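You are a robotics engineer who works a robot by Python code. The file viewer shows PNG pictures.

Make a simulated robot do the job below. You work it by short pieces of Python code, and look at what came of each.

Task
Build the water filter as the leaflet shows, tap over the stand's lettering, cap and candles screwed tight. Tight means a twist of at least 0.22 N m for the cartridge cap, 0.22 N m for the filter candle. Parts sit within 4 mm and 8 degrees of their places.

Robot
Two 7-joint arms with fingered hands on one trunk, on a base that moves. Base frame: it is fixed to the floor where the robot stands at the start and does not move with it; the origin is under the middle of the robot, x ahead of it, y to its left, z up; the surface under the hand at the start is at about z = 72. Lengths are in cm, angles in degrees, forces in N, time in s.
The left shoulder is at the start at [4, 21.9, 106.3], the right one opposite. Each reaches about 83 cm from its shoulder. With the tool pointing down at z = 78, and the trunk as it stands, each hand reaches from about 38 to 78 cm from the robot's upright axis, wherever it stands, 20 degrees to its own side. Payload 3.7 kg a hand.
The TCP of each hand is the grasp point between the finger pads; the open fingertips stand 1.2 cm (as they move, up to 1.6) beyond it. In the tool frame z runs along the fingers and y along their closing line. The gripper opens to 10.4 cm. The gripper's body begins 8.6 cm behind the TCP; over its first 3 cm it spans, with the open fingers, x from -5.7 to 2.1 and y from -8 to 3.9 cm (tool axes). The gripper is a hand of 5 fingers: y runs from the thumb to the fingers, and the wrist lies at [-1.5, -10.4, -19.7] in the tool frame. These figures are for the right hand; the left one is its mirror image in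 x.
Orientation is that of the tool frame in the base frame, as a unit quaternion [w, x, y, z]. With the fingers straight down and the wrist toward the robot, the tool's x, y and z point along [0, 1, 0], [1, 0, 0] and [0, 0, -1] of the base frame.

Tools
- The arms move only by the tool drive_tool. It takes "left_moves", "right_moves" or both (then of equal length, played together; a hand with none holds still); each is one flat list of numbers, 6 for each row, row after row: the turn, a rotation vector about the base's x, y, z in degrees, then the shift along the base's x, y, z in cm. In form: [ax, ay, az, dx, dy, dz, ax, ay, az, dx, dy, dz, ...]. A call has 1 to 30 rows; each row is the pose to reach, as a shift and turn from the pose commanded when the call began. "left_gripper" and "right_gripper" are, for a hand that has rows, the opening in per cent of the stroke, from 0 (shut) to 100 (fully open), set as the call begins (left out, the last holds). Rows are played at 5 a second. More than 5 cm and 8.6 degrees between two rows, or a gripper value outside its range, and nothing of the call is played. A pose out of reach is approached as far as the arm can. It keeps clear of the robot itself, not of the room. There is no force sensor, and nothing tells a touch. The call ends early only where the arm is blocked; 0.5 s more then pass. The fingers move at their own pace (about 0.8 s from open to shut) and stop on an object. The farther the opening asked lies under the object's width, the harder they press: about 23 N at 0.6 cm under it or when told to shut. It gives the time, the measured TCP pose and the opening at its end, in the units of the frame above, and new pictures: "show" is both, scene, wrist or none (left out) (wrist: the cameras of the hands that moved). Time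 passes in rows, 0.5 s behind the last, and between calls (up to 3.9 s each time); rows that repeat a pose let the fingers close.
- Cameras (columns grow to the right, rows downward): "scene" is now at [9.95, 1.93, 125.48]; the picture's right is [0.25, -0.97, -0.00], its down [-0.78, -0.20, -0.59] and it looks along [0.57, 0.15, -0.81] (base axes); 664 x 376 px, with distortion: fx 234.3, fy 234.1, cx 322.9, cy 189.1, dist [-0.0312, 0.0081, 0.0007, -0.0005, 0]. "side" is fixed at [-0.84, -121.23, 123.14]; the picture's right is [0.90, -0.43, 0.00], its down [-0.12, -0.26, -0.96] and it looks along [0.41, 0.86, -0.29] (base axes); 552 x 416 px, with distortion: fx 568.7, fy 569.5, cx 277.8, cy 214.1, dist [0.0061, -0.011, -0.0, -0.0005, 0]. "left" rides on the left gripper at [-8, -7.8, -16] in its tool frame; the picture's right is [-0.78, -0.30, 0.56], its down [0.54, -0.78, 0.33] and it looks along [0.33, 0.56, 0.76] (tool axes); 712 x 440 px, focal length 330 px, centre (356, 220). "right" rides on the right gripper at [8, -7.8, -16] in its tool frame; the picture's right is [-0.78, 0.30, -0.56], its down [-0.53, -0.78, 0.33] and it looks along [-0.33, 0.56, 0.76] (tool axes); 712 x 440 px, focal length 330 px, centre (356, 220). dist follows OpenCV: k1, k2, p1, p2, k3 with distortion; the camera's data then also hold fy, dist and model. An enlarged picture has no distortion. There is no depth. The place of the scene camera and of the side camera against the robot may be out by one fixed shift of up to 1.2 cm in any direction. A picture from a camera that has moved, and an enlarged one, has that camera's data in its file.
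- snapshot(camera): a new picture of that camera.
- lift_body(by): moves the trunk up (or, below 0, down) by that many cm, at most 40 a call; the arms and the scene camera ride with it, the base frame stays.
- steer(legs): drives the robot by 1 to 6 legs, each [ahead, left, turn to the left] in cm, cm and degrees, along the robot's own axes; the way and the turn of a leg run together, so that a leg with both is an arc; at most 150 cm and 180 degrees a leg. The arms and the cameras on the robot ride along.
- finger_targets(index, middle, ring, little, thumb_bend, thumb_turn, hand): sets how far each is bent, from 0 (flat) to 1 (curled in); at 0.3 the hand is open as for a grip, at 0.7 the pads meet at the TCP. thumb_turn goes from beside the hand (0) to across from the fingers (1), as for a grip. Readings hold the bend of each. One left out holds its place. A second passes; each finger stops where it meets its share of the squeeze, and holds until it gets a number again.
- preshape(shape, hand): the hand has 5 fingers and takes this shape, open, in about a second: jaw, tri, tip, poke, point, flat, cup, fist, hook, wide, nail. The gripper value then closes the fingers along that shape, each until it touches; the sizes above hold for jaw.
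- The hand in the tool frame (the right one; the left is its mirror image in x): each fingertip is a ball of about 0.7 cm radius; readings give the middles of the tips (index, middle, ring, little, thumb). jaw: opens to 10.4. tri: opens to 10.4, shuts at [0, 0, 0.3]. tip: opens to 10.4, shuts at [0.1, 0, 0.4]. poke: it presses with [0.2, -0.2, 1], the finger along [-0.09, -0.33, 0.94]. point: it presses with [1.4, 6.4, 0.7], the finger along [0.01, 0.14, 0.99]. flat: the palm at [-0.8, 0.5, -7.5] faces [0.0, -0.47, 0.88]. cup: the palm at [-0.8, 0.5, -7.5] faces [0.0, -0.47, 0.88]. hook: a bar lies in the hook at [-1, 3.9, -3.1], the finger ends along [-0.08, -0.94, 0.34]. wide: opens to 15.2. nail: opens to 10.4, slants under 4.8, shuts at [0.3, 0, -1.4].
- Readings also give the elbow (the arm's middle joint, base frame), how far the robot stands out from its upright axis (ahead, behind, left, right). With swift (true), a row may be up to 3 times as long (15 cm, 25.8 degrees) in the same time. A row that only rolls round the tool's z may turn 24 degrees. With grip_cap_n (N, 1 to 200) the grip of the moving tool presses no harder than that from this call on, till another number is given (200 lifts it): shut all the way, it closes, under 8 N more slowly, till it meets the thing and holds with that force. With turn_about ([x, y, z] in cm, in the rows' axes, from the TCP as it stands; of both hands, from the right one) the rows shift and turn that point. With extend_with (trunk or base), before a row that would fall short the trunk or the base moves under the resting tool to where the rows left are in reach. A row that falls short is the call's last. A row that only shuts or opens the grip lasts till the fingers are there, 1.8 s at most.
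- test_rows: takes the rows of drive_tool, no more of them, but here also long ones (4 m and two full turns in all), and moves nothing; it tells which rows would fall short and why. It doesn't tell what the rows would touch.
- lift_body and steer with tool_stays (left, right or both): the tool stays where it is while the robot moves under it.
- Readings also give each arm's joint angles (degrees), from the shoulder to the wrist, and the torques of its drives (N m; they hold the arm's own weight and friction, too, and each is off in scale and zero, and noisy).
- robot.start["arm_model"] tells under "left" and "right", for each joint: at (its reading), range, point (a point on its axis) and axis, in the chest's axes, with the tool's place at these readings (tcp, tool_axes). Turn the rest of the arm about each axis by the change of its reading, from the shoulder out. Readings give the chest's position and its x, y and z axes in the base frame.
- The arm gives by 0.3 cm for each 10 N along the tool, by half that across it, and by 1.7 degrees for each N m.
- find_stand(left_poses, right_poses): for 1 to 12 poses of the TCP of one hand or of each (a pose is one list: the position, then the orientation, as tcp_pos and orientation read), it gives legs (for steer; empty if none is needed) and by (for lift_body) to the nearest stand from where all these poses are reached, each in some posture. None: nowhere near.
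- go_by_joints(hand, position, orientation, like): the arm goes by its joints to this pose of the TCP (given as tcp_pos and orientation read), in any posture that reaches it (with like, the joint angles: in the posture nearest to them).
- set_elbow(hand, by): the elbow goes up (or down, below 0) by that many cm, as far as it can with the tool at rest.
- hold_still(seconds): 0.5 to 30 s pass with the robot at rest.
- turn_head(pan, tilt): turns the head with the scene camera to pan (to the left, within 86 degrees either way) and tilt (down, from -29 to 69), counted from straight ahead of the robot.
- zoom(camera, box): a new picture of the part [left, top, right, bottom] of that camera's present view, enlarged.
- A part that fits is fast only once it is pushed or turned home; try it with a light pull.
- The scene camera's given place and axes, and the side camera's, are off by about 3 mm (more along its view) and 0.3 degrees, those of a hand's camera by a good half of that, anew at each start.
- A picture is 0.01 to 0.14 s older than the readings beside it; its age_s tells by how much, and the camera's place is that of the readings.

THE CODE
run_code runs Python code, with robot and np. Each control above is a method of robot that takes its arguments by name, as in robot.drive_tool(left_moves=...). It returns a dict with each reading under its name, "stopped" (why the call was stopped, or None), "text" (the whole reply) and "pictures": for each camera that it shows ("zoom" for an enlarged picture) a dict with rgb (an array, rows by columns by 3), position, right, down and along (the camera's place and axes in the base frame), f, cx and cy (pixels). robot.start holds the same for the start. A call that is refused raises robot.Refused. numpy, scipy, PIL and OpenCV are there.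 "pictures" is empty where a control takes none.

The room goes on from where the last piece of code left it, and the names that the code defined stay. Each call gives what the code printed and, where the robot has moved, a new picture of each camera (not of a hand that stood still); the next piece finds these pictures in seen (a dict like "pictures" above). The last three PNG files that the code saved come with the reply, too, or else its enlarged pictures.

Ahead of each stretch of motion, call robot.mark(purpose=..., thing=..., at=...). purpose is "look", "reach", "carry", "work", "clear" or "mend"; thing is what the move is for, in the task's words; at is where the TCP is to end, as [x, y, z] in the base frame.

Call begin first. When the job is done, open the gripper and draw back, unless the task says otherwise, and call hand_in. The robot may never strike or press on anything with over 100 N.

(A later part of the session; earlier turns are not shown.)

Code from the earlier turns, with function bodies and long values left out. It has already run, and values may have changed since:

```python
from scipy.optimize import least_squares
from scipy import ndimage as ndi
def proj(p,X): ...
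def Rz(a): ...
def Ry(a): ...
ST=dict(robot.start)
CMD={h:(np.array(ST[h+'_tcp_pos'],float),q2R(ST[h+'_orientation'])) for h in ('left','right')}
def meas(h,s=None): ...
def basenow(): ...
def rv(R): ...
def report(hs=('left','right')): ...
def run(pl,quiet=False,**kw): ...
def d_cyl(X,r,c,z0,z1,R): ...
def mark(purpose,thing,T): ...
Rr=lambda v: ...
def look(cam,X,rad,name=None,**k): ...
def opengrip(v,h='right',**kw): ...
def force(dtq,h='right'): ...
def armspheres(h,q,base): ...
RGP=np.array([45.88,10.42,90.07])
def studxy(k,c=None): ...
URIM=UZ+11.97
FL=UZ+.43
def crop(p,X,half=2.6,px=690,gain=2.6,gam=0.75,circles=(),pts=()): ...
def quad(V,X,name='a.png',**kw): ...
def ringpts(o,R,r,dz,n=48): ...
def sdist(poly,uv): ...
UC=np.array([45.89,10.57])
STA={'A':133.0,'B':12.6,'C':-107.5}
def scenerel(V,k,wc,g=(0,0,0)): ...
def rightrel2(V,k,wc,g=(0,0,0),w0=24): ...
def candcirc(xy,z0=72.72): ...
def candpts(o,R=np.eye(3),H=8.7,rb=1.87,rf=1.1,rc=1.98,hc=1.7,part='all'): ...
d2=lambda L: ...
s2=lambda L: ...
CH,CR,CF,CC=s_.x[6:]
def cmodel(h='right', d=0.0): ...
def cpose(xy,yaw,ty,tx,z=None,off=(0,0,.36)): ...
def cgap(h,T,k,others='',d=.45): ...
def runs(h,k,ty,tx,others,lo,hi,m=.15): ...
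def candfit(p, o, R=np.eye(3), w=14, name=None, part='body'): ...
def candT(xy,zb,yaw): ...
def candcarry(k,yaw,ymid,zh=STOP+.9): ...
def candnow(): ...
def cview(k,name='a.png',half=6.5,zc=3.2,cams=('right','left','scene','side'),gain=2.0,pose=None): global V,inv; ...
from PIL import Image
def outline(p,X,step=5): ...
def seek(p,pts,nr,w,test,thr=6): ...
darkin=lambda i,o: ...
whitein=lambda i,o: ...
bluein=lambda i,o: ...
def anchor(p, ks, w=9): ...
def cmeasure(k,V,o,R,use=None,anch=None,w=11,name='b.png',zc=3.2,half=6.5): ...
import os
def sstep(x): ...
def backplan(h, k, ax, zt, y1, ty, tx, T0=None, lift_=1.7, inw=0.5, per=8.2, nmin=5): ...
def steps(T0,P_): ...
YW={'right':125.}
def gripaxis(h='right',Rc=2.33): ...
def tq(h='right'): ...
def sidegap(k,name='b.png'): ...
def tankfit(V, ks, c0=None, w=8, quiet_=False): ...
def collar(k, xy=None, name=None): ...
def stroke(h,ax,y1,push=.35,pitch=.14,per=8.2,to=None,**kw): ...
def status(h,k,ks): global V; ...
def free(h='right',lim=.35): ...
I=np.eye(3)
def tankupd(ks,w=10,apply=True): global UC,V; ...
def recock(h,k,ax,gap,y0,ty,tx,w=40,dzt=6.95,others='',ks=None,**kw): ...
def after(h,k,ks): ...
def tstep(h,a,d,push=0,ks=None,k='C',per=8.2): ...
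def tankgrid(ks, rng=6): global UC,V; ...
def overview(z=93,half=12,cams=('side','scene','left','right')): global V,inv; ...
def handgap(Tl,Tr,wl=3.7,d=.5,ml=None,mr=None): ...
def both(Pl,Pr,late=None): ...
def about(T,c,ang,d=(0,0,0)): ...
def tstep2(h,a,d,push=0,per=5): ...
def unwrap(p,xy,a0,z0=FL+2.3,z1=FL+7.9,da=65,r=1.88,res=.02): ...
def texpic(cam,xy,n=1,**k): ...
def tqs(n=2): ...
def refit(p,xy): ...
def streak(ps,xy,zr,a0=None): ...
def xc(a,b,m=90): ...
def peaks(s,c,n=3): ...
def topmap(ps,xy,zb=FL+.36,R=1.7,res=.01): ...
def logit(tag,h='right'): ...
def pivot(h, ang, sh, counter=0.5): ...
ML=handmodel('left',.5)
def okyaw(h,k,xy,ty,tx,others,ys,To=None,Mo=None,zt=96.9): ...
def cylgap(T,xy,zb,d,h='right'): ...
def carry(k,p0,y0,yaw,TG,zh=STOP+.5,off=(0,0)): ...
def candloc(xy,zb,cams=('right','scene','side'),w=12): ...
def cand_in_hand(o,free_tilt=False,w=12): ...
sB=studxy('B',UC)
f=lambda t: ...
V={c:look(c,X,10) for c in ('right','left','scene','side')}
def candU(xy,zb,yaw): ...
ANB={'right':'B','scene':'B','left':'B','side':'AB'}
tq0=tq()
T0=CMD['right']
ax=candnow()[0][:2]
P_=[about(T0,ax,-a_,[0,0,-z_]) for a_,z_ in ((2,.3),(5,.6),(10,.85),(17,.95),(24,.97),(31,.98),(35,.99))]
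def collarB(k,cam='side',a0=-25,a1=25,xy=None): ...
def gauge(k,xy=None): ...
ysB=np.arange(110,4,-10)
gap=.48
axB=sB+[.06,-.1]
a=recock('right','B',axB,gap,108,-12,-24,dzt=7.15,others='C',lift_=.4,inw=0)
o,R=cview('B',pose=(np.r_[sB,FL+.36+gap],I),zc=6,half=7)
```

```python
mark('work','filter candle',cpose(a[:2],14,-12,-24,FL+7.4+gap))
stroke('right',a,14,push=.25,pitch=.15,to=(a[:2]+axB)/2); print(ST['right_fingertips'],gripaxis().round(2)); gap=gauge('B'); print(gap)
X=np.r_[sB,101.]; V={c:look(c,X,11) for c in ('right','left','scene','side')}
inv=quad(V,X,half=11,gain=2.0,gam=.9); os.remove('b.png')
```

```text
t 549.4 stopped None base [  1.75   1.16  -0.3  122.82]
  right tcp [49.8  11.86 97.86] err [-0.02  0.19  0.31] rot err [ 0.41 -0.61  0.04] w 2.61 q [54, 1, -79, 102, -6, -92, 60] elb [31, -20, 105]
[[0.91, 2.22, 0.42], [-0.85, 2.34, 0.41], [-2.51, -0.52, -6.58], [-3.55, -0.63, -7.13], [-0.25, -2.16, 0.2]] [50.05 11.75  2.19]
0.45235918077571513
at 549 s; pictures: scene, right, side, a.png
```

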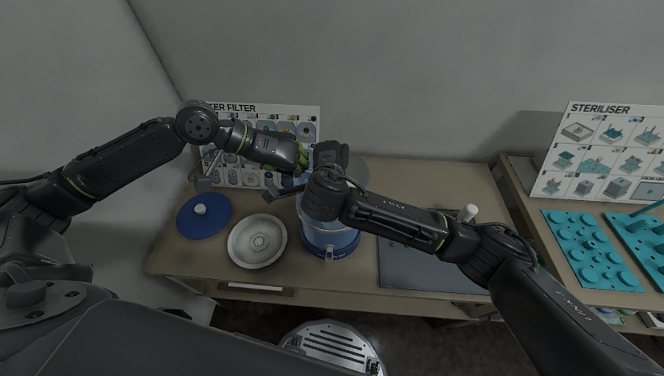

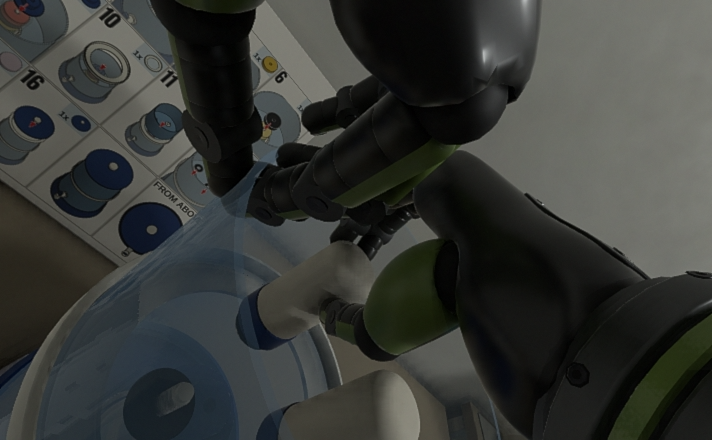

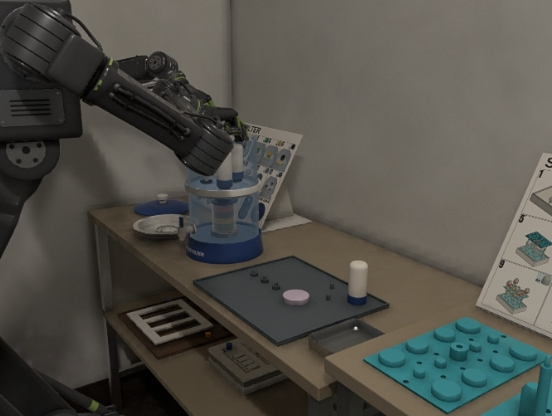

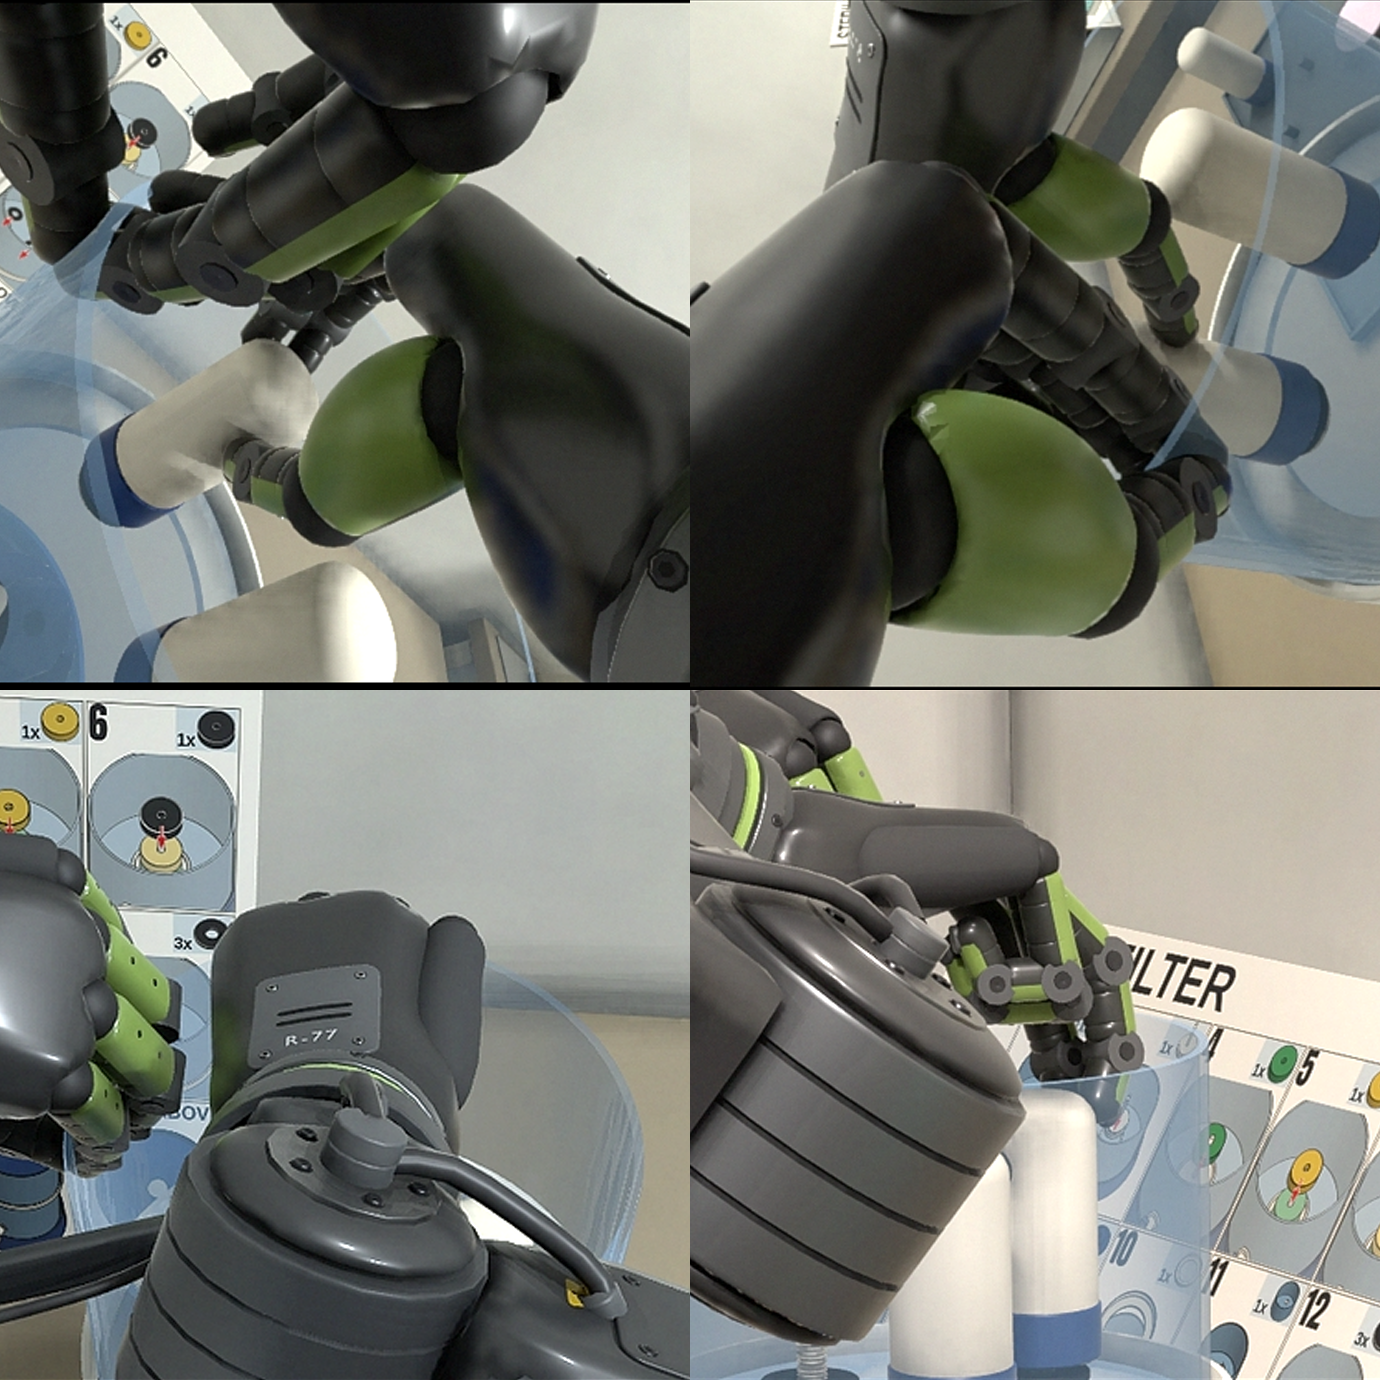

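```python
def armgap(h):
    X,r=armspheres(h,ST[h+'_joint angles'],basenow()); return float(d_cyl(X,r,UC[:2],60,URIM,9.5))
def cycleB(y1=12,push=.25):
    global gap
    a=recock('right','B',axB,gap,108,-12,-24,dzt=7.15,others='C',lift_=1.2,inw=.3); g0=gauge('B')
    mark('work','filter candle',cpose(a[:2],y1,-12,-24,FL+7.4+gap))
    stroke('right',a,y1,push=push,pitch=.15,to=(a[:2]+axB)/2); g=gauge('B')
    print('  gap %.3f -> %.3f'%(g0,g),np.array(ST['right_fingertips'])[[0,1,4]].tolist(),'arm gap %.1f'%armgap('right'))
    gap=g if abs(g-(gap-.04))<.05 else gap-.04
    return a
for i in range(4):
    a=cycleB()
    if not free(lim=.45) or armgap('right')<1.5: break
X=np.r_[UC[:2],98.]; V={c:look(c,X,16) for c in ('right','left','scene','side')}
inv=quad(V,X,half=16,gain=2.0,gam=.9)
```

```text
regrip axis [50.02 11.78  2.3 ] w 3.14 min gap 0.23 [[0.95, 2.22, 0.35], [-0.8, 2.46, 0.3], [0.03, -2.48, 0.32]]
t 557.5 stopped None base [  1.74   1.15  -0.3  122.92]
  right tcp [49.8  12.06 97.85] err [-0.08  0.27  0.33] rot err [ 0.22 -0.28  0.38] w 2.83 q [58, 0, -81, 101, -3, -94, 64] elb [32, -19, 106]
  gap 0.476 -> 0.423 [[0.87, 2.12, 0.43], [-0.88, 2.33, 0.46], [0.09, -2.01, 0.16]] arm gap 6.3
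  regrip axis [49.69 11.86  2.31] w 3.46 min gap 0.18 [[0.93, 2.56, 0.4], [-0.82, 2.58, 0.27], [-0.04, -2.22, 0.27]]
t 565.2 stopped None base [  1.81   1.18  -0.31 122.89]
  right tcp [49.4  11.8  97.77] err [-0.19  0.29  0.28] rot err [-0.25  0.13 -0.01] w 3.04 q [62, 1, -85, 102, 0, -96, 69] elb [33, -20, 108]
  gap 0.458 -> 0.328 [[0.93, 2.56, 0.4], [-0.82, 2.58, 0.27], [0.19, -1.96, 0.32]] arm gap 6.7
  regrip axis [49.82 11.87  2.28] w 3.0 min gap 0.36 [[0.89, 2.45, 0.39], [-1.01, 2.4, 0.39], [0.02, -2.29, 0.32]]
t 572.4 stopped None base [  1.78   1.3   -0.3  122.96]
  right tcp [49.71 12.01 97.54] err [0.04 0.37 0.09] rot err [-0.07 -0.18  0.14] w 2.96 q [62, 1, -86, 101, 1, -95, 70] elb [34, -20, 108]
  gap 0.391 -> 0.326 [[0.89, 2.45, 0.39], [-0.95, 2.37, 0.42], [0.03, -2.23, 0.23]] arm gap 6.5
  regrip axis [50.18 11.89  2.27] w 3.15 min gap 0.30 [[0.85, 2.17, 0.4], [-0.83, 2.46, 0.42], [0.03, -2.38, 0.27]]
t 579.8 stopped None base [  1.67   1.21  -0.3  122.93]
  right tcp [49.79 12.29 97.66] err [-0.08  0.28  0.26] rot err [-0.07 -0.29 -0.19] w 3.07 q [64, 0, -87, 100, 2, -95, 71] elb [34, -20, 109]
  gap 0.383 -> 0.325 [[0.89, 2.32, 0.37], [-0.83, 2.46, 0.42], [0.06, -2.27, 0.16]] arm gap 6.4
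at 580 s; pictures: scene, right, side, b.png, a.png
```

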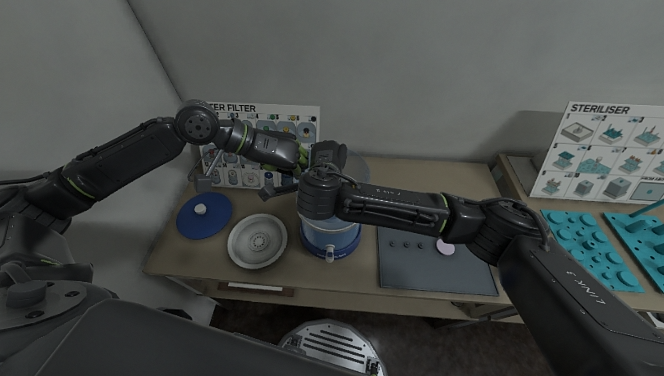

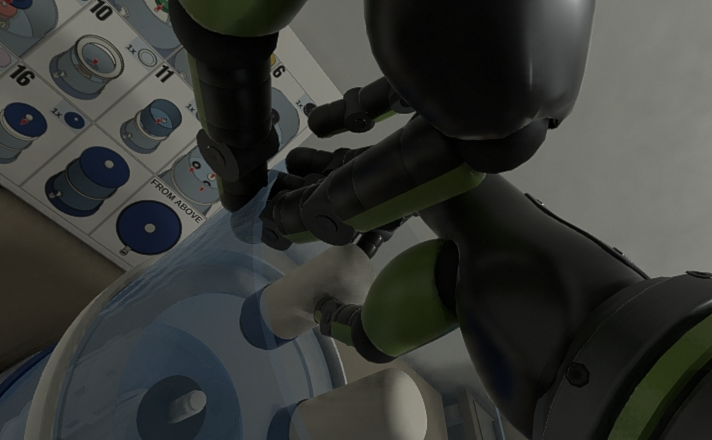

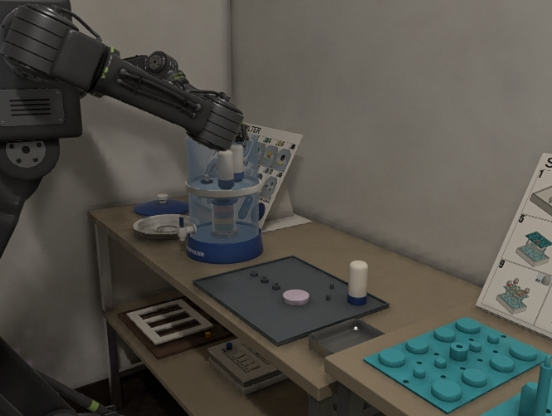

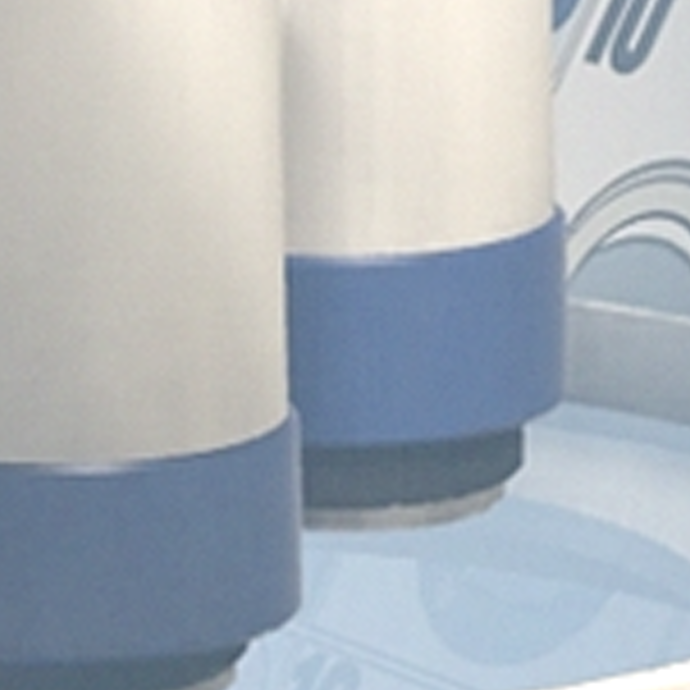

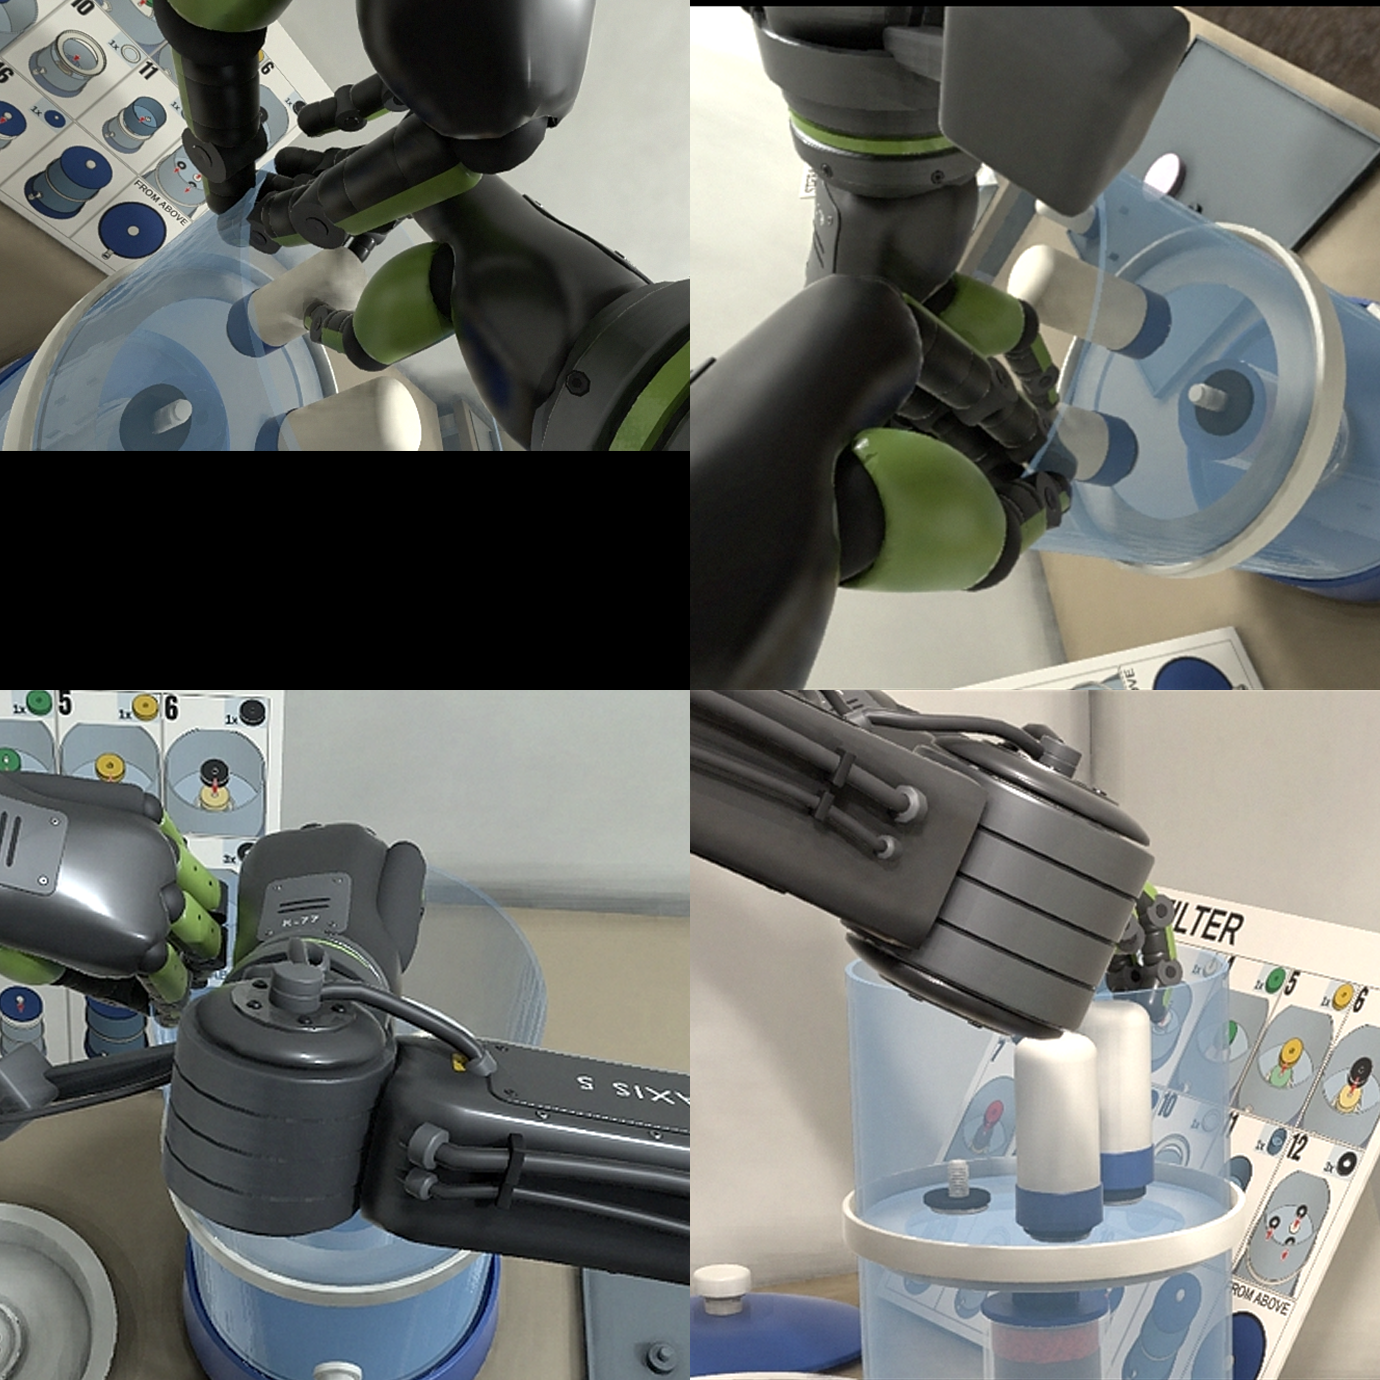

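```python
anyedge=lambda i,o_:np.linalg.norm(i-o_,axis=1)>8
def tankfit2(cams,cands,wash,it=3,w=14,apply=True,name=None):
    global UC,V
    V={c:look(c,np.r_[RGP[:2],94.],10) for c in cams}; v=np.zeros(3); ims=[]
    for n_ in range(it):
        D=[]; mv=lambda X,v:(X-np.r_[UC[:2],0])@Rz(v[2]).T+np.r_[UC[:2]+v[:2],0]
        for c in cams:
            p=V[c]; dz=.15 if c=='side' else 0; L=[]
            for k,g in cands.items():
                o=np.r_[studxy(k,UC),FL+.36+g+dz]; L+=[(candpts(o,I,CH,CR,CF,CC,part='body'),whitein),(candpts(o,I,CH,CR,CF,CC,part='collar'),bluein)]
            for k in wash:
                s=np.r_[studxy(k,UC),FL+dz]; L.append((np.vstack([ringpts(s,I,1.6,0),ringpts(s,I,1.6,.36)]),darkin))
            for X,t in L:
                e=seek(p,*outline(p,mv(X,v),3),w if n_==0 else 5,t,4)
                if len(e)>6: D.append((p,X,e,c))
        f=lambda v:np.concatenate([sdist(proj(p,mv(X,v)),e) for p,X,e,c in D])
        for fs in ((3,1.2) if n_==0 else (1.,)): s=least_squares(f,v,loss='cauchy',f_scale=fs,x_scale=[.1,.1,1]); v=s.x
    if apply:
        UC=UC.copy(); UC[:2]+=v[:2]
        for k in STA: STA[k]+=v[2]
    print('  tank',UC[:2].round(2),'B %.1f'%STA['B'],'step',v.round(2),'inl %d/%d'%((np.abs(s.fun)<1.3).sum(),len(s.fun)),{k:studxy(k,UC).round(2).tolist() for k in 'ABC'})
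    return v
tankfit2(('side','left'),{'C':0,'B':.3},'A'); print(gauge('B'),gauge('C'))
X=np.r_[RGP[:2],94.]; V={c:look(c,X,11) for c in ('side','left')}
inv=quad(V,X,half=11,gain=2.0,gam=.9,circles=[ringpts(np.r_[UC[:2],URIM],I,8.8,0,120),ringpts(np.r_[RGP[:2],90.07],I,9.45,0,120),ringpts(np.r_[studxy('A',UC),FL+.36],I,1.6,0),ringpts(np.r_[studxy('B',UC),FL+.66],I,CC,1.7),ringpts(np.r_[studxy('C',UC),FL+.36],I,CC,1.7)]); report(['left']); print(ST['left_fingertips'])
```

```text
tank [46.16 10.8 ] B 19.5 step [0.29 0.14 2.92] inl 419/598 {'A': [42.87, 13.57], 'B': [50.21, 12.24], 'C': [45.37, 6.57]}
0.23846597111719292 -0.014513929655493599
t 579.8 stopped None base [  1.67   1.21  -0.3  122.93]
  left tcp [ 44.26  19.45 100.25] err [0.06 0.31 0.18] rot err [-0.22 -0.02 -0.01] w 0.02 q [38, 65, -40, 120, 94, -54, -52] elb [16, 51, 113]
[[-0.47, 0.81, 0.51], [1.18, 0.43, 0.3], [2.73, 0.81, -0.2], [4.28, 0.31, -1.2], [-0.06, 0.01, 0.13]]
at 580 s; pictures: b.png, a.png
```

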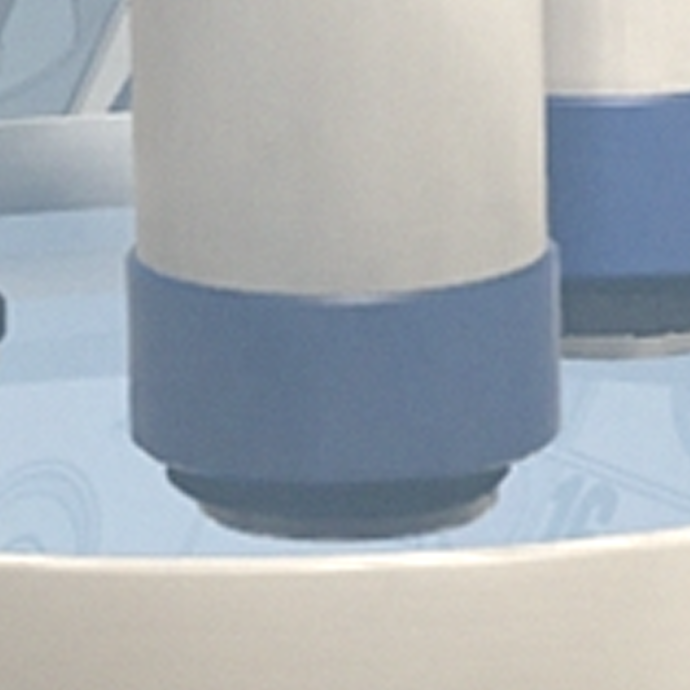

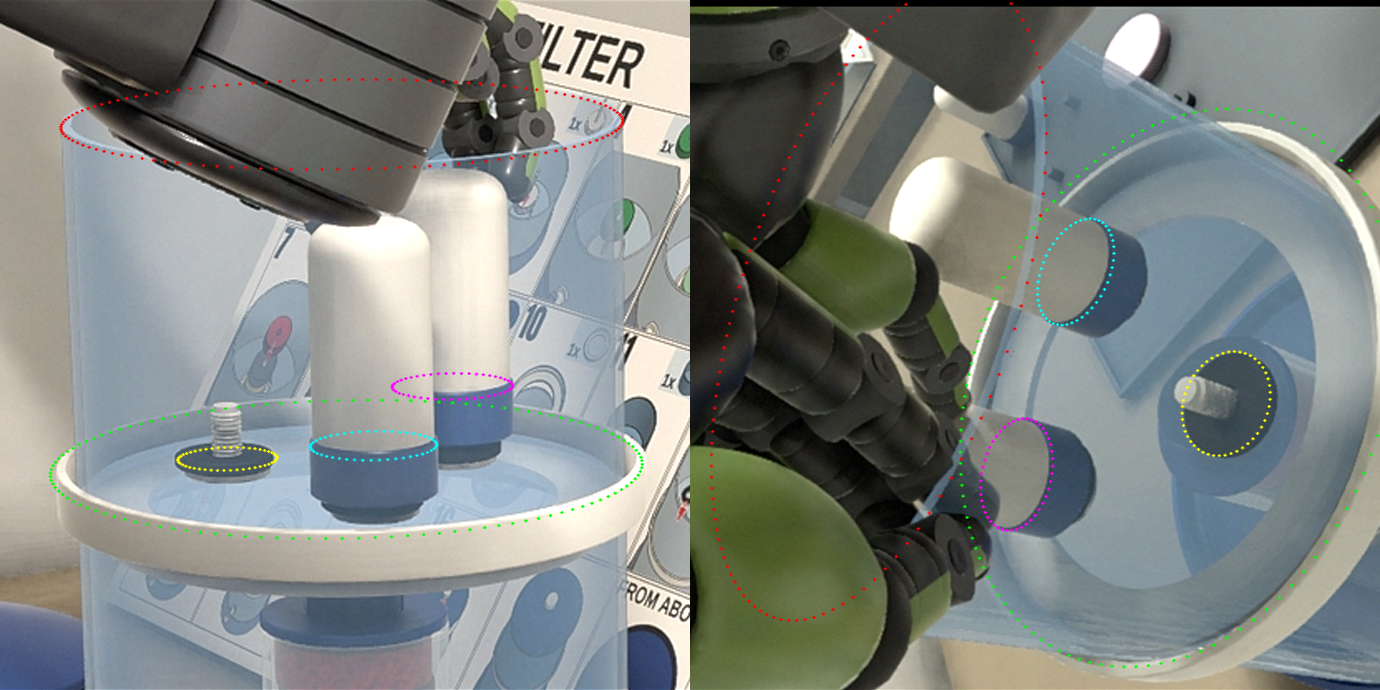

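```python
X=meas('left')[0]; V={c:look(c,X,4) for c in ('right','left','scene')}
pts=[meas('left')[0]+meas('left')[1]@np.array(t) for t in ST['left_fingertips']]; print(np.round(pts,2), [round(float(np.linalg.norm(p[:2]-UC[:2])),2) for p in pts])
inv=quad(V,X,half=4,gain=2.4,gam=.8,pts=pts)
```

```text
[[ 44.05  18.53  99.75]
 [ 45.49  19.12 100.45]
 [ 46.78  19.   101.5 ]
 [ 47.84  19.8  102.87]
 [ 44.25  19.42 100.11]] [8.01, 8.35, 8.22, 9.16, 8.82]
at 580 s; pictures: a.png
```

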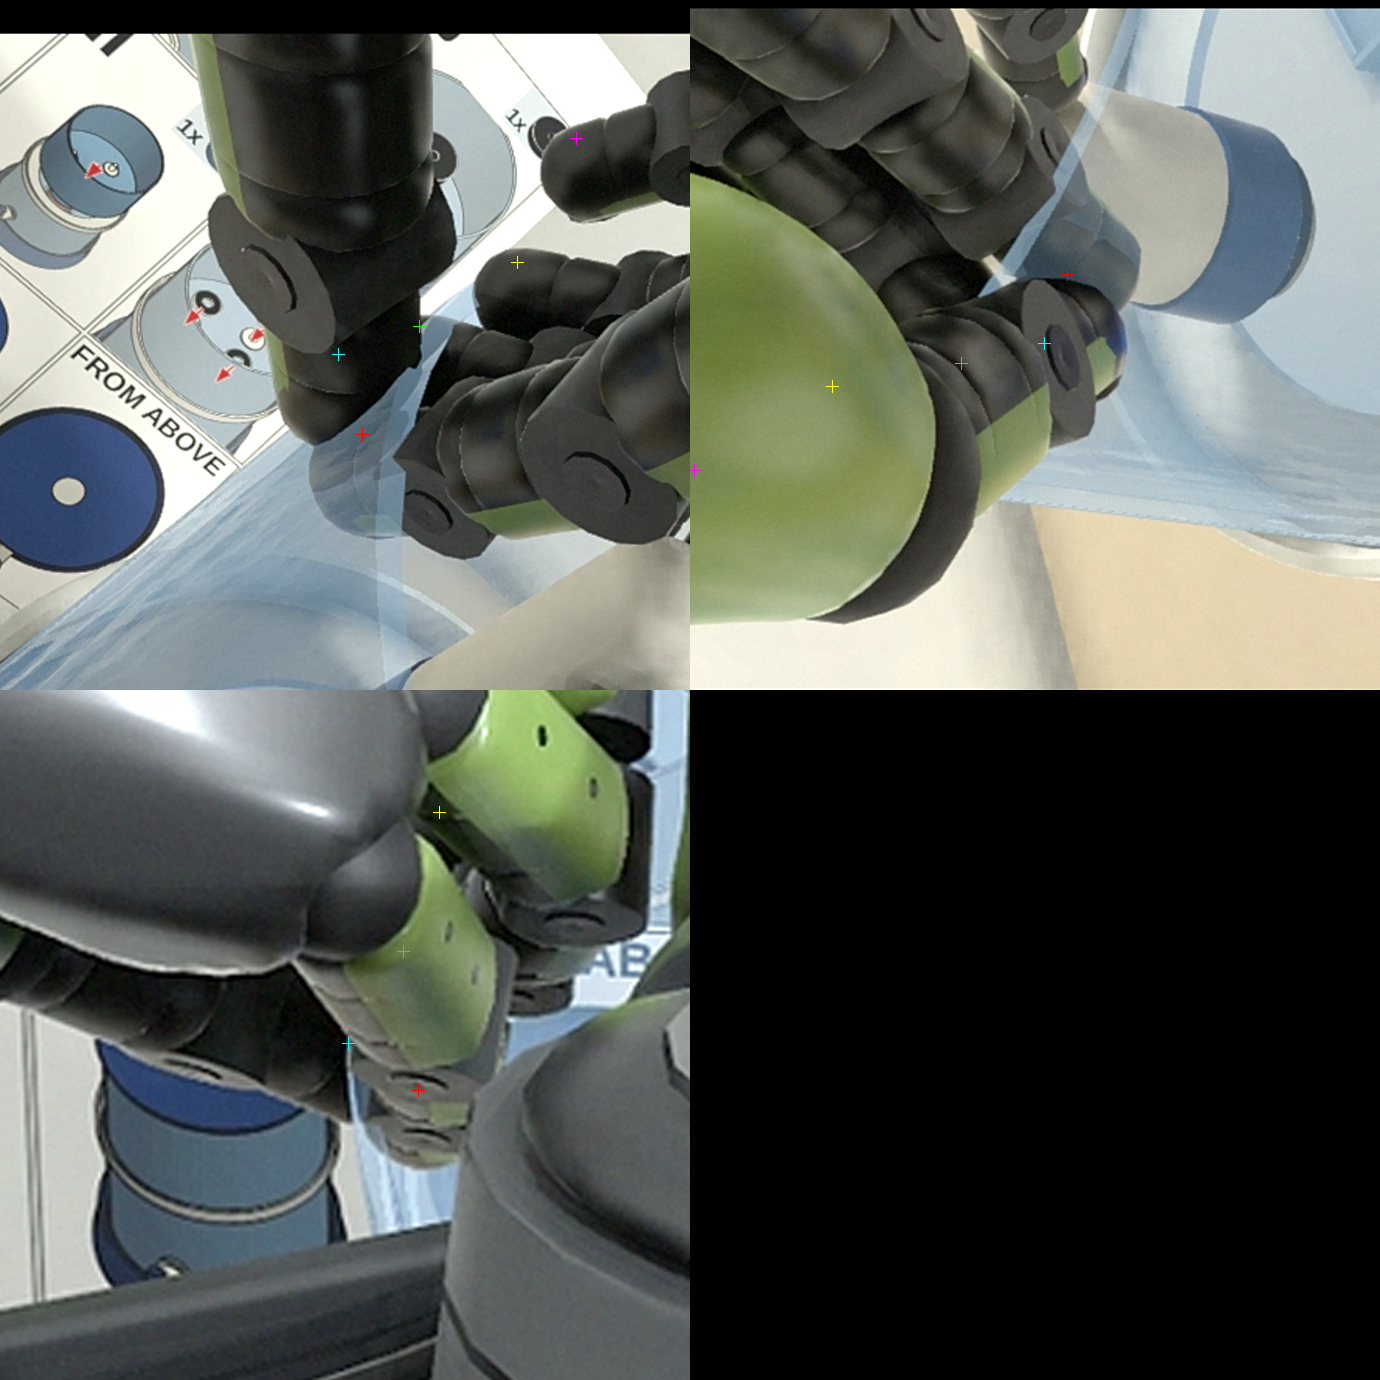

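```python
axB=np.array([50.08,11.88]); gap=.28
def cycleB(y1=12,push=.25):
    global gap
    a=recock('right','B',axB,gap,108,-12,-24,dzt=7.15,others='C',lift_=1.2,inw=.3)
    tankfit2(('side','scene'),{'C':0,'B':gap},'A',w=9); g0=gauge('B')
    mark('work','filter candle',cpose(a[:2],y1,-12,-24,FL+7.4+gap))
    stroke('right',a,y1,push=push,pitch=.15,to=(a[:2]+axB)/2); g=gauge('B')
    print('  gap %.3f -> %.3f'%(g0,g),np.array(ST['right_fingertips'])[[0,1,4]].tolist(),'arm gap %.1f'%armgap('right'))
    gap=max(0,gap-.041*(108-y1)/96)
    return a
for i in range(5):
    a=cycleB()
    if not free(lim=.4) or armgap('right')<1.5 or abs(STA['B']-14.6)>8: break
print(gap)
```

```text
regrip axis [50.16 11.89  2.31] w 3.39 min gap 0.45 [[0.89, 2.17, 0.41], [-0.92, 2.39, 0.42], [0.05, -2.5, 0.26]]
  tank [46.26 10.72] B 21.1 step [ 0.1  -0.08  1.58] inl 407/597 {'A': [42.89, 13.4], 'B': [50.27, 12.27], 'C': [45.59, 6.47]}
t 586.9 stopped None base [  1.69   1.22  -0.3  122.84]
  right tcp [49.88 12.11 97.69] err [-0.08  0.11  0.34] rot err [ 0.21 -0.24  0.04] w 2.78 q [65, 1, -89, 100, 3, -94, 73] elb [34, -20, 110]
  gap 0.281 -> 0.137 [[0.89, 1.85, 0.38], [-0.95, 2.2, 0.44], [0.08, -2.11, 0.15]] arm gap 6.6
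  regrip axis [50.32 11.79  2.39] w 3.41 min gap 0.46 [[0.95, 2.02, 0.36], [-0.86, 2.35, 0.45], [-0.02, -2.78, 0.33]]
  tank [46.17 10.6 ] B 19.0 step [-0.09 -0.12 -2.11] inl 428/594 {'A': [42.9, 13.4], 'B': [50.23, 12.0], 'C': [45.34, 6.38]}
t 593.8 stopped None base [  1.7    1.26  -0.3  122.95]
  right tcp [50.11 12.14 97.49] err [-0.05  0.04  0.18] rot err [-0.16  0.06  0.01] w 3.05 q [67, 1, -90, 99, 5, -94, 75] elb [35, -20, 111]
  gap 0.246 -> 0.184 [[0.88, 1.91, 0.37], [-0.97, 2.42, 0.44], [-0.06, -2.58, 0.15]] arm gap 6.6
  regrip axis [50.15 11.74  2.37] w 3.55 min gap 0.20 [[0.93, 2.13, 0.35], [-0.9, 2.35, 0.31], [-0.03, -2.74, 0.32]]
  tank [46.18 10.66] B 19.4 step [0.01 0.06 0.42] inl 428/594 {'A': [42.9, 13.43], 'B': [50.24, 12.09], 'C': [45.38, 6.43]}
t 600.7 stopped None base [  1.77   1.15  -0.3  122.98]
  right tcp [50.1  12.13 97.42] err [-0.    0.23  0.15] rot err [ 0.14 -0.16 -0.07] w 3.11 q [66, 1, -90, 100, 4, -94, 74] elb [34, -20, 110]
  gap 0.206 -> 0.120 [[1.01, 2.0, 0.42], [-0.8, 2.45, 0.37], [-0.02, -2.37, 0.26]] arm gap 6.5
  regrip axis [50.07 11.83  2.32] w 3.36 min gap 0.30 [[0.9, 2.21, 0.39], [-0.88, 2.4, 0.32], [0.03, -2.54, 0.26]]
  tank [46.21 10.68] B 19.7 step [0.02 0.02 0.24] inl 437/603 {'A': [42.91, 13.44], 'B': [50.25, 12.12], 'C': [45.43, 6.45]}
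t 608.4 stopped None base [  1.76   1.21  -0.3  122.79]
  right tcp [49.88 11.98 97.46] err [-0.09  0.1   0.23] rot err [-0.12  0.05 -0.14] w 3.08 q [66, 1, -89, 100, 4, -94, 74] elb [35, -20, 110]
  gap 0.164 -> 0.070 [[1.03, 2.18, 0.4], [-0.97, 2.33, 0.39], [0.12, -2.3, 0.21]] arm gap 6.6
  regrip axis [50.47 11.93  2.36] w 3.4 min gap 0.43 [[0.87, 1.99, 0.4], [-0.93, 2.48, 0.37], [-0.1, -2.67, 0.38]]
  tank [46.22 10.67] B 19.2 step [ 0.01 -0.   -0.41] inl 425/595 {'A': [42.94, 13.46], 'B': [50.28, 12.09], 'C': [45.41, 6.45]}
t 615.4 stopped None base [  1.78   1.26  -0.3  122.79]
  right tcp [50.16 12.32 97.44] err [ 0.06 -0.01  0.25] rot err [-0.13  0.07 -0.08] w 3.09 q [65, 0, -89, 99, 4, -94, 73] elb [34, -20, 110]
  gap 0.128 -> 0.074 [[0.87, 1.99, 0.4], [-0.72, 2.43, 0.45], [-0.03, -2.54, 0.27]] arm gap 6.3
0.07499999999999998
at 615 s; pictures: scene, right, side, b.png
```

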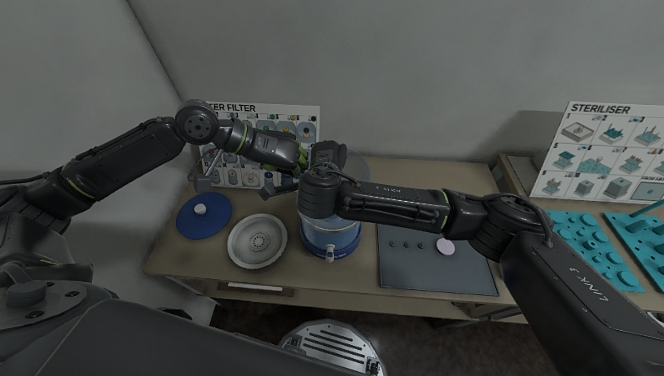

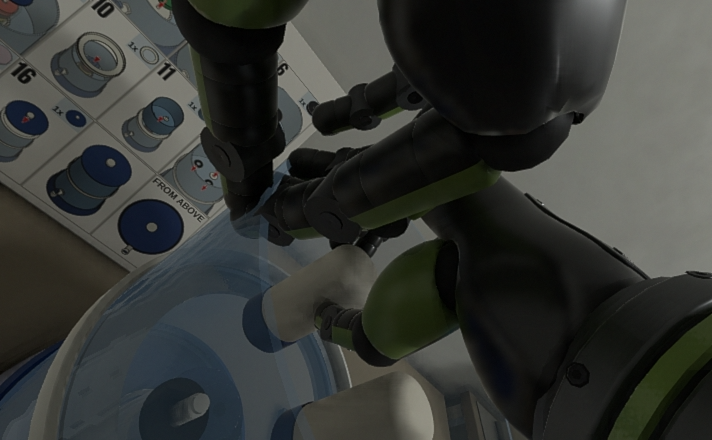

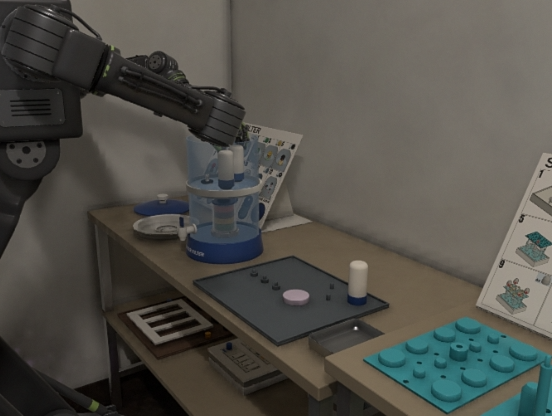

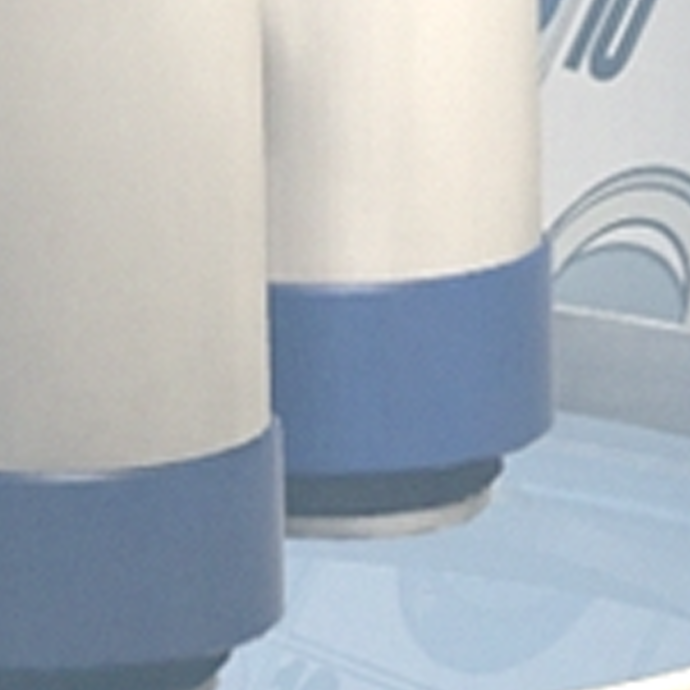

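```python
axB=np.array([50.2,11.85]); gap=.085
a=cycleB()
assert free(lim=.3)
a=recock('right','B',axB,gap,108,-12,-24,dzt=7.15,others='C',lift_=1.2,inw=.3); tankfit2(('side','scene'),{'C':0,'B':gap},'A',w=9); print(gauge('B'))
mark('work','filter candle',cpose(a[:2],12,-12,-24,FL+7.4+gap))
for i,y in enumerate((60,36,12)):
    stroke('right',a,y,push=.25 if i==0 else 0,pitch=.15); print('  gap %.3f'%gauge('B'),np.array(ST['right_fingertips'])[[0,1,4]].tolist())
    if not free(lim=.3): break
```

```text
regrip axis [50.12 11.86  2.23] w 3.04 min gap 0.23 [[0.86, 2.22, 0.43], [-0.85, 2.35, 0.37], [-0.04, -2.36, 0.31]]
  tank [46.19 10.68] B 19.2 step [-0.02  0.01 -0.07] inl 431/601 {'A': [42.92, 13.47], 'B': [50.25, 12.09], 'C': [45.38, 6.46]}
t 622.8 stopped None base [  1.65   1.18  -0.31 123.01]
  right tcp [49.89 12.1  97.46] err [-0.1   0.29  0.3 ] rot err [-0.13 -0.12 -0.04] w 3.06 q [67, 1, -91, 100, 5, -94, 75] elb [34, -20, 111]
  gap 0.088 -> 0.003 [[0.86, 2.22, 0.43], [-0.87, 2.54, 0.4], [0.0, -2.33, 0.22]] arm gap 6.6
  regrip axis [50.29 11.85  2.28] w 3.25 min gap 0.37 [[0.81, 2.18, 0.36], [-0.79, 2.37, 0.44], [0.0, -2.51, 0.35]]
  tank [46.21 10.7 ] B 19.5 step [0.02 0.02 0.33] inl 442/606 {'A': [42.92, 13.47], 'B': [50.27, 12.14], 'C': [45.42, 6.47]}
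0.05112395263067469
t 629.1 stopped None base [  1.77   1.02  -0.3  122.96]
  right tcp [50.18 12.08 97.28] err [0.09 0.26 0.14] rot err [ 0.1   0.01 -0.01] w 3.05 q [79, 22, -99, 104, 23, -34, 51] elb [35, -31, 117]
  gap 0.033 [[0.9, 2.13, 0.42], [-1.0, 2.44, 0.46], [-0.18, -2.35, 0.32]]
t 630.3 stopped None base [  1.8    1.15  -0.3  122.93]
  right tcp [49.91 12.09 97.4 ] err [-0.19  0.18  0.27] rot err [ 0.22 -0.09  0.73] w 3.0 q [70, 14, -92, 107, 10, -67, 64] elb [35, -27, 112]
  gap 0.008 [[0.9, 2.13, 0.42], [-0.83, 2.49, 0.37], [-0.17, -2.32, 0.22]]
t 631.6 stopped None base [  1.83   1.17  -0.31 122.96]
  right tcp [49.87 12.13 97.37] err [-0.27  0.15  0.25] rot err [-0.13 -0.47  0.56] w 2.92 q [66, 1, -91, 100, 4, -94, 75] elb [35, -20, 110]
  gap -0.058 [[0.85, 2.05, 0.31], [-0.83, 2.49, 0.37], [-0.47, -2.39, 0.21]]
at 632 s; pictures: scene, side, b.png
```

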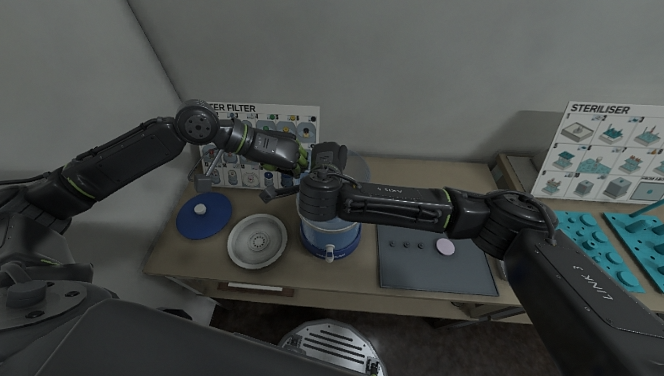

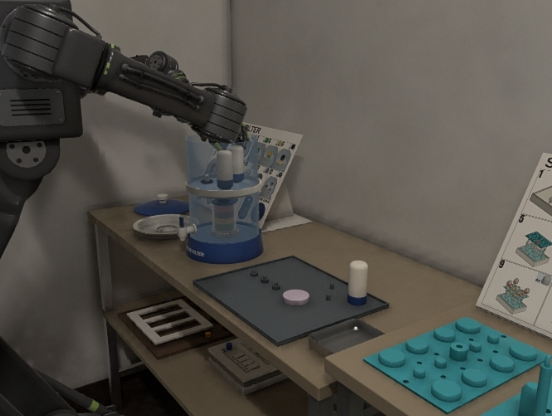

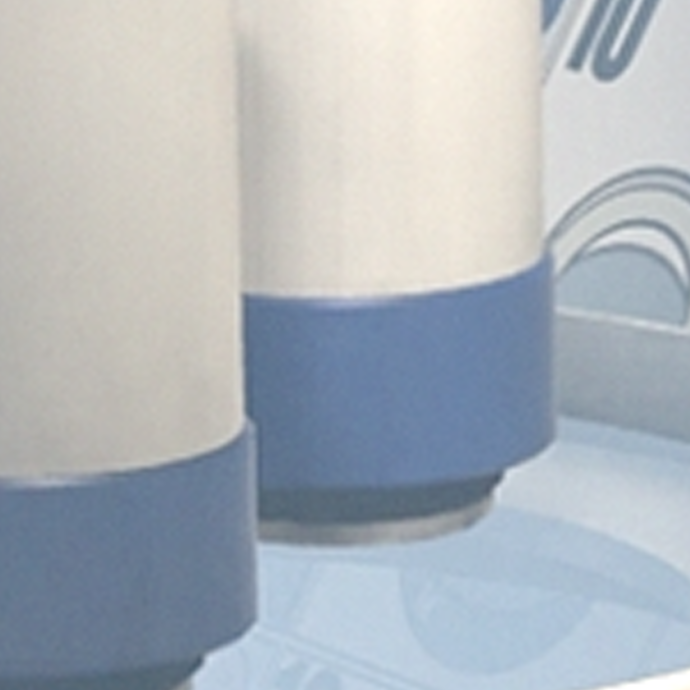

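```python
def backplan2(h,k,ax,z0,z1,ya,yb,l0,l1,yl0,yl1,lift_=1.2,inw=.3,per=7.4):
    T0=CMD[h]; n=int(np.ceil(abs(yb-ya)/per))+1; ww=np.ones(n); ww[0]=ww[-1]=.5; s=np.cumsum(ww)/ww.sum(); out=[]
    Tn=cpose(ax,ya,*l0,z0); dp=T0[0]-Tn[0]; dr=rv(T0[1]@Tn[1].T); u=(UC[:2]-studxy(k,UC))/4.3
    for i,t in enumerate(s):
        y=ya+(yb-ya)*t; b=np.clip((y-yl0)/(yl1-yl0),0,1); l=np.array(l0)*(1-b)+np.array(l1)*b
        kk=max(0,1-(i+1)/4); e=min(1,(i+1)/3,(n-1-i)/3); e2=np.clip(min((i-1.5)/3,(n-3.5-i)/3),0,1)
        T=cpose(ax+u*inw*e2,y,*l,z0+(z1-z0)*b+lift_*sstep(e)); out.append((T[0]+dp*kk,Rr(dr*kk)@T[1]))
    return out
tankfit2(('side','left'),{'C':0,'B':0},'A',w=9)
axB=studxy('B',UC)+[-.02,-.22]
P_=backplan2('right','B',axB,FL+.36+7.15,FL+.36+6.9,12,130,(-12,-24),(-10,-6),88,130)
print(len(P_),steps(CMD['right'],P_),[round(float(cgap('right',T,'B','C',d=.62)),1) for T in P_],[round(handgap(CMD['left'],T,ml=ML),1) for T in P_])
assert steps(CMD['right'],P_)[0]<8.6
mark('work','filter candle',P_[-1])
run({'right':P_},right_gripper=40); YW['right']=130
LOG=[]; logit('open'); TOPEN=tq()
tankfit2(('side','scene'),{'C':0,'B':0},'A',w=9)
opengrip(0); logit('shut'); a=gripaxis(); print(a.round(2))
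overview(z=97); os.remove('b.png') if os.path.exists('b.png') else None
```

```text
tank [45.99 10.59] B 17.3 step [-0.23 -0.12 -2.18] inl 432/615 {'A': [42.8, 13.48], 'B': [50.09, 11.87], 'C': [45.04, 6.39]}
17 (np.float64(7.5), np.float64(0.6)) [-0.1, -0.0, 0.1, 0.4, 0.4, 0.4, 0.5, 0.8, 1.2, 1.5, 1.7, 1.7, 1.5, 1.2, 1.0, 0.8, 0.7] [1.2, 1.3, 1.3, 1.4, 1.6, 1.8, 2.0, 2.2, 2.2, 2.1, 2.2, 2.0, 1.8, 1.4, 1.0, 1.1, 1.3]
t 635.5 stopped None base [  1.83   1.21  -0.3  122.77]
  right tcp [50.09 11.69 97.07] err [ 0.04  0.11 -0.07] rot err [-0.07 -0.01 -0.31] w 4.14 q [104, -6, -138, 55, 5, 60, 64] elb [36, -16, 129]
open yaw 130 dtq [0. 0. 0. 0. 0. 0. 0.] F [0. 0. 0.] T [0. 0. 0.] 
     tips [[0.9, 2.73], [-0.92, 2.8], [-0.02, -2.87]] err(tool) [-0.09  0.05  0.1 ] rz -0.31 holder err [0.02 0.24 0.12]
  tank [46.08 10.69] B 18.3 step [0.1  0.1  1.02] inl 410/600 {'A': [42.85, 13.53], 'B': [50.17, 12.04], 'C': [45.21, 6.48]}
shut yaw 130 dtq [-0.42  0.16 -0.2  -1.04 -0.14 -0.03  0.02] F [ 1.5 -0.2 -0.2] T [-0.06  0.18  0.09] 
     tips [[0.88, 2.06], [-0.82, 2.43], [0.03, -2.28]] err(tool) [-0.08  0.03  0.09] rz -0.40 holder err [0.02 0.23 0.12]
[50.34 11.97  2.37]
at 636 s; pictures: scene, right, side, a.png
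```

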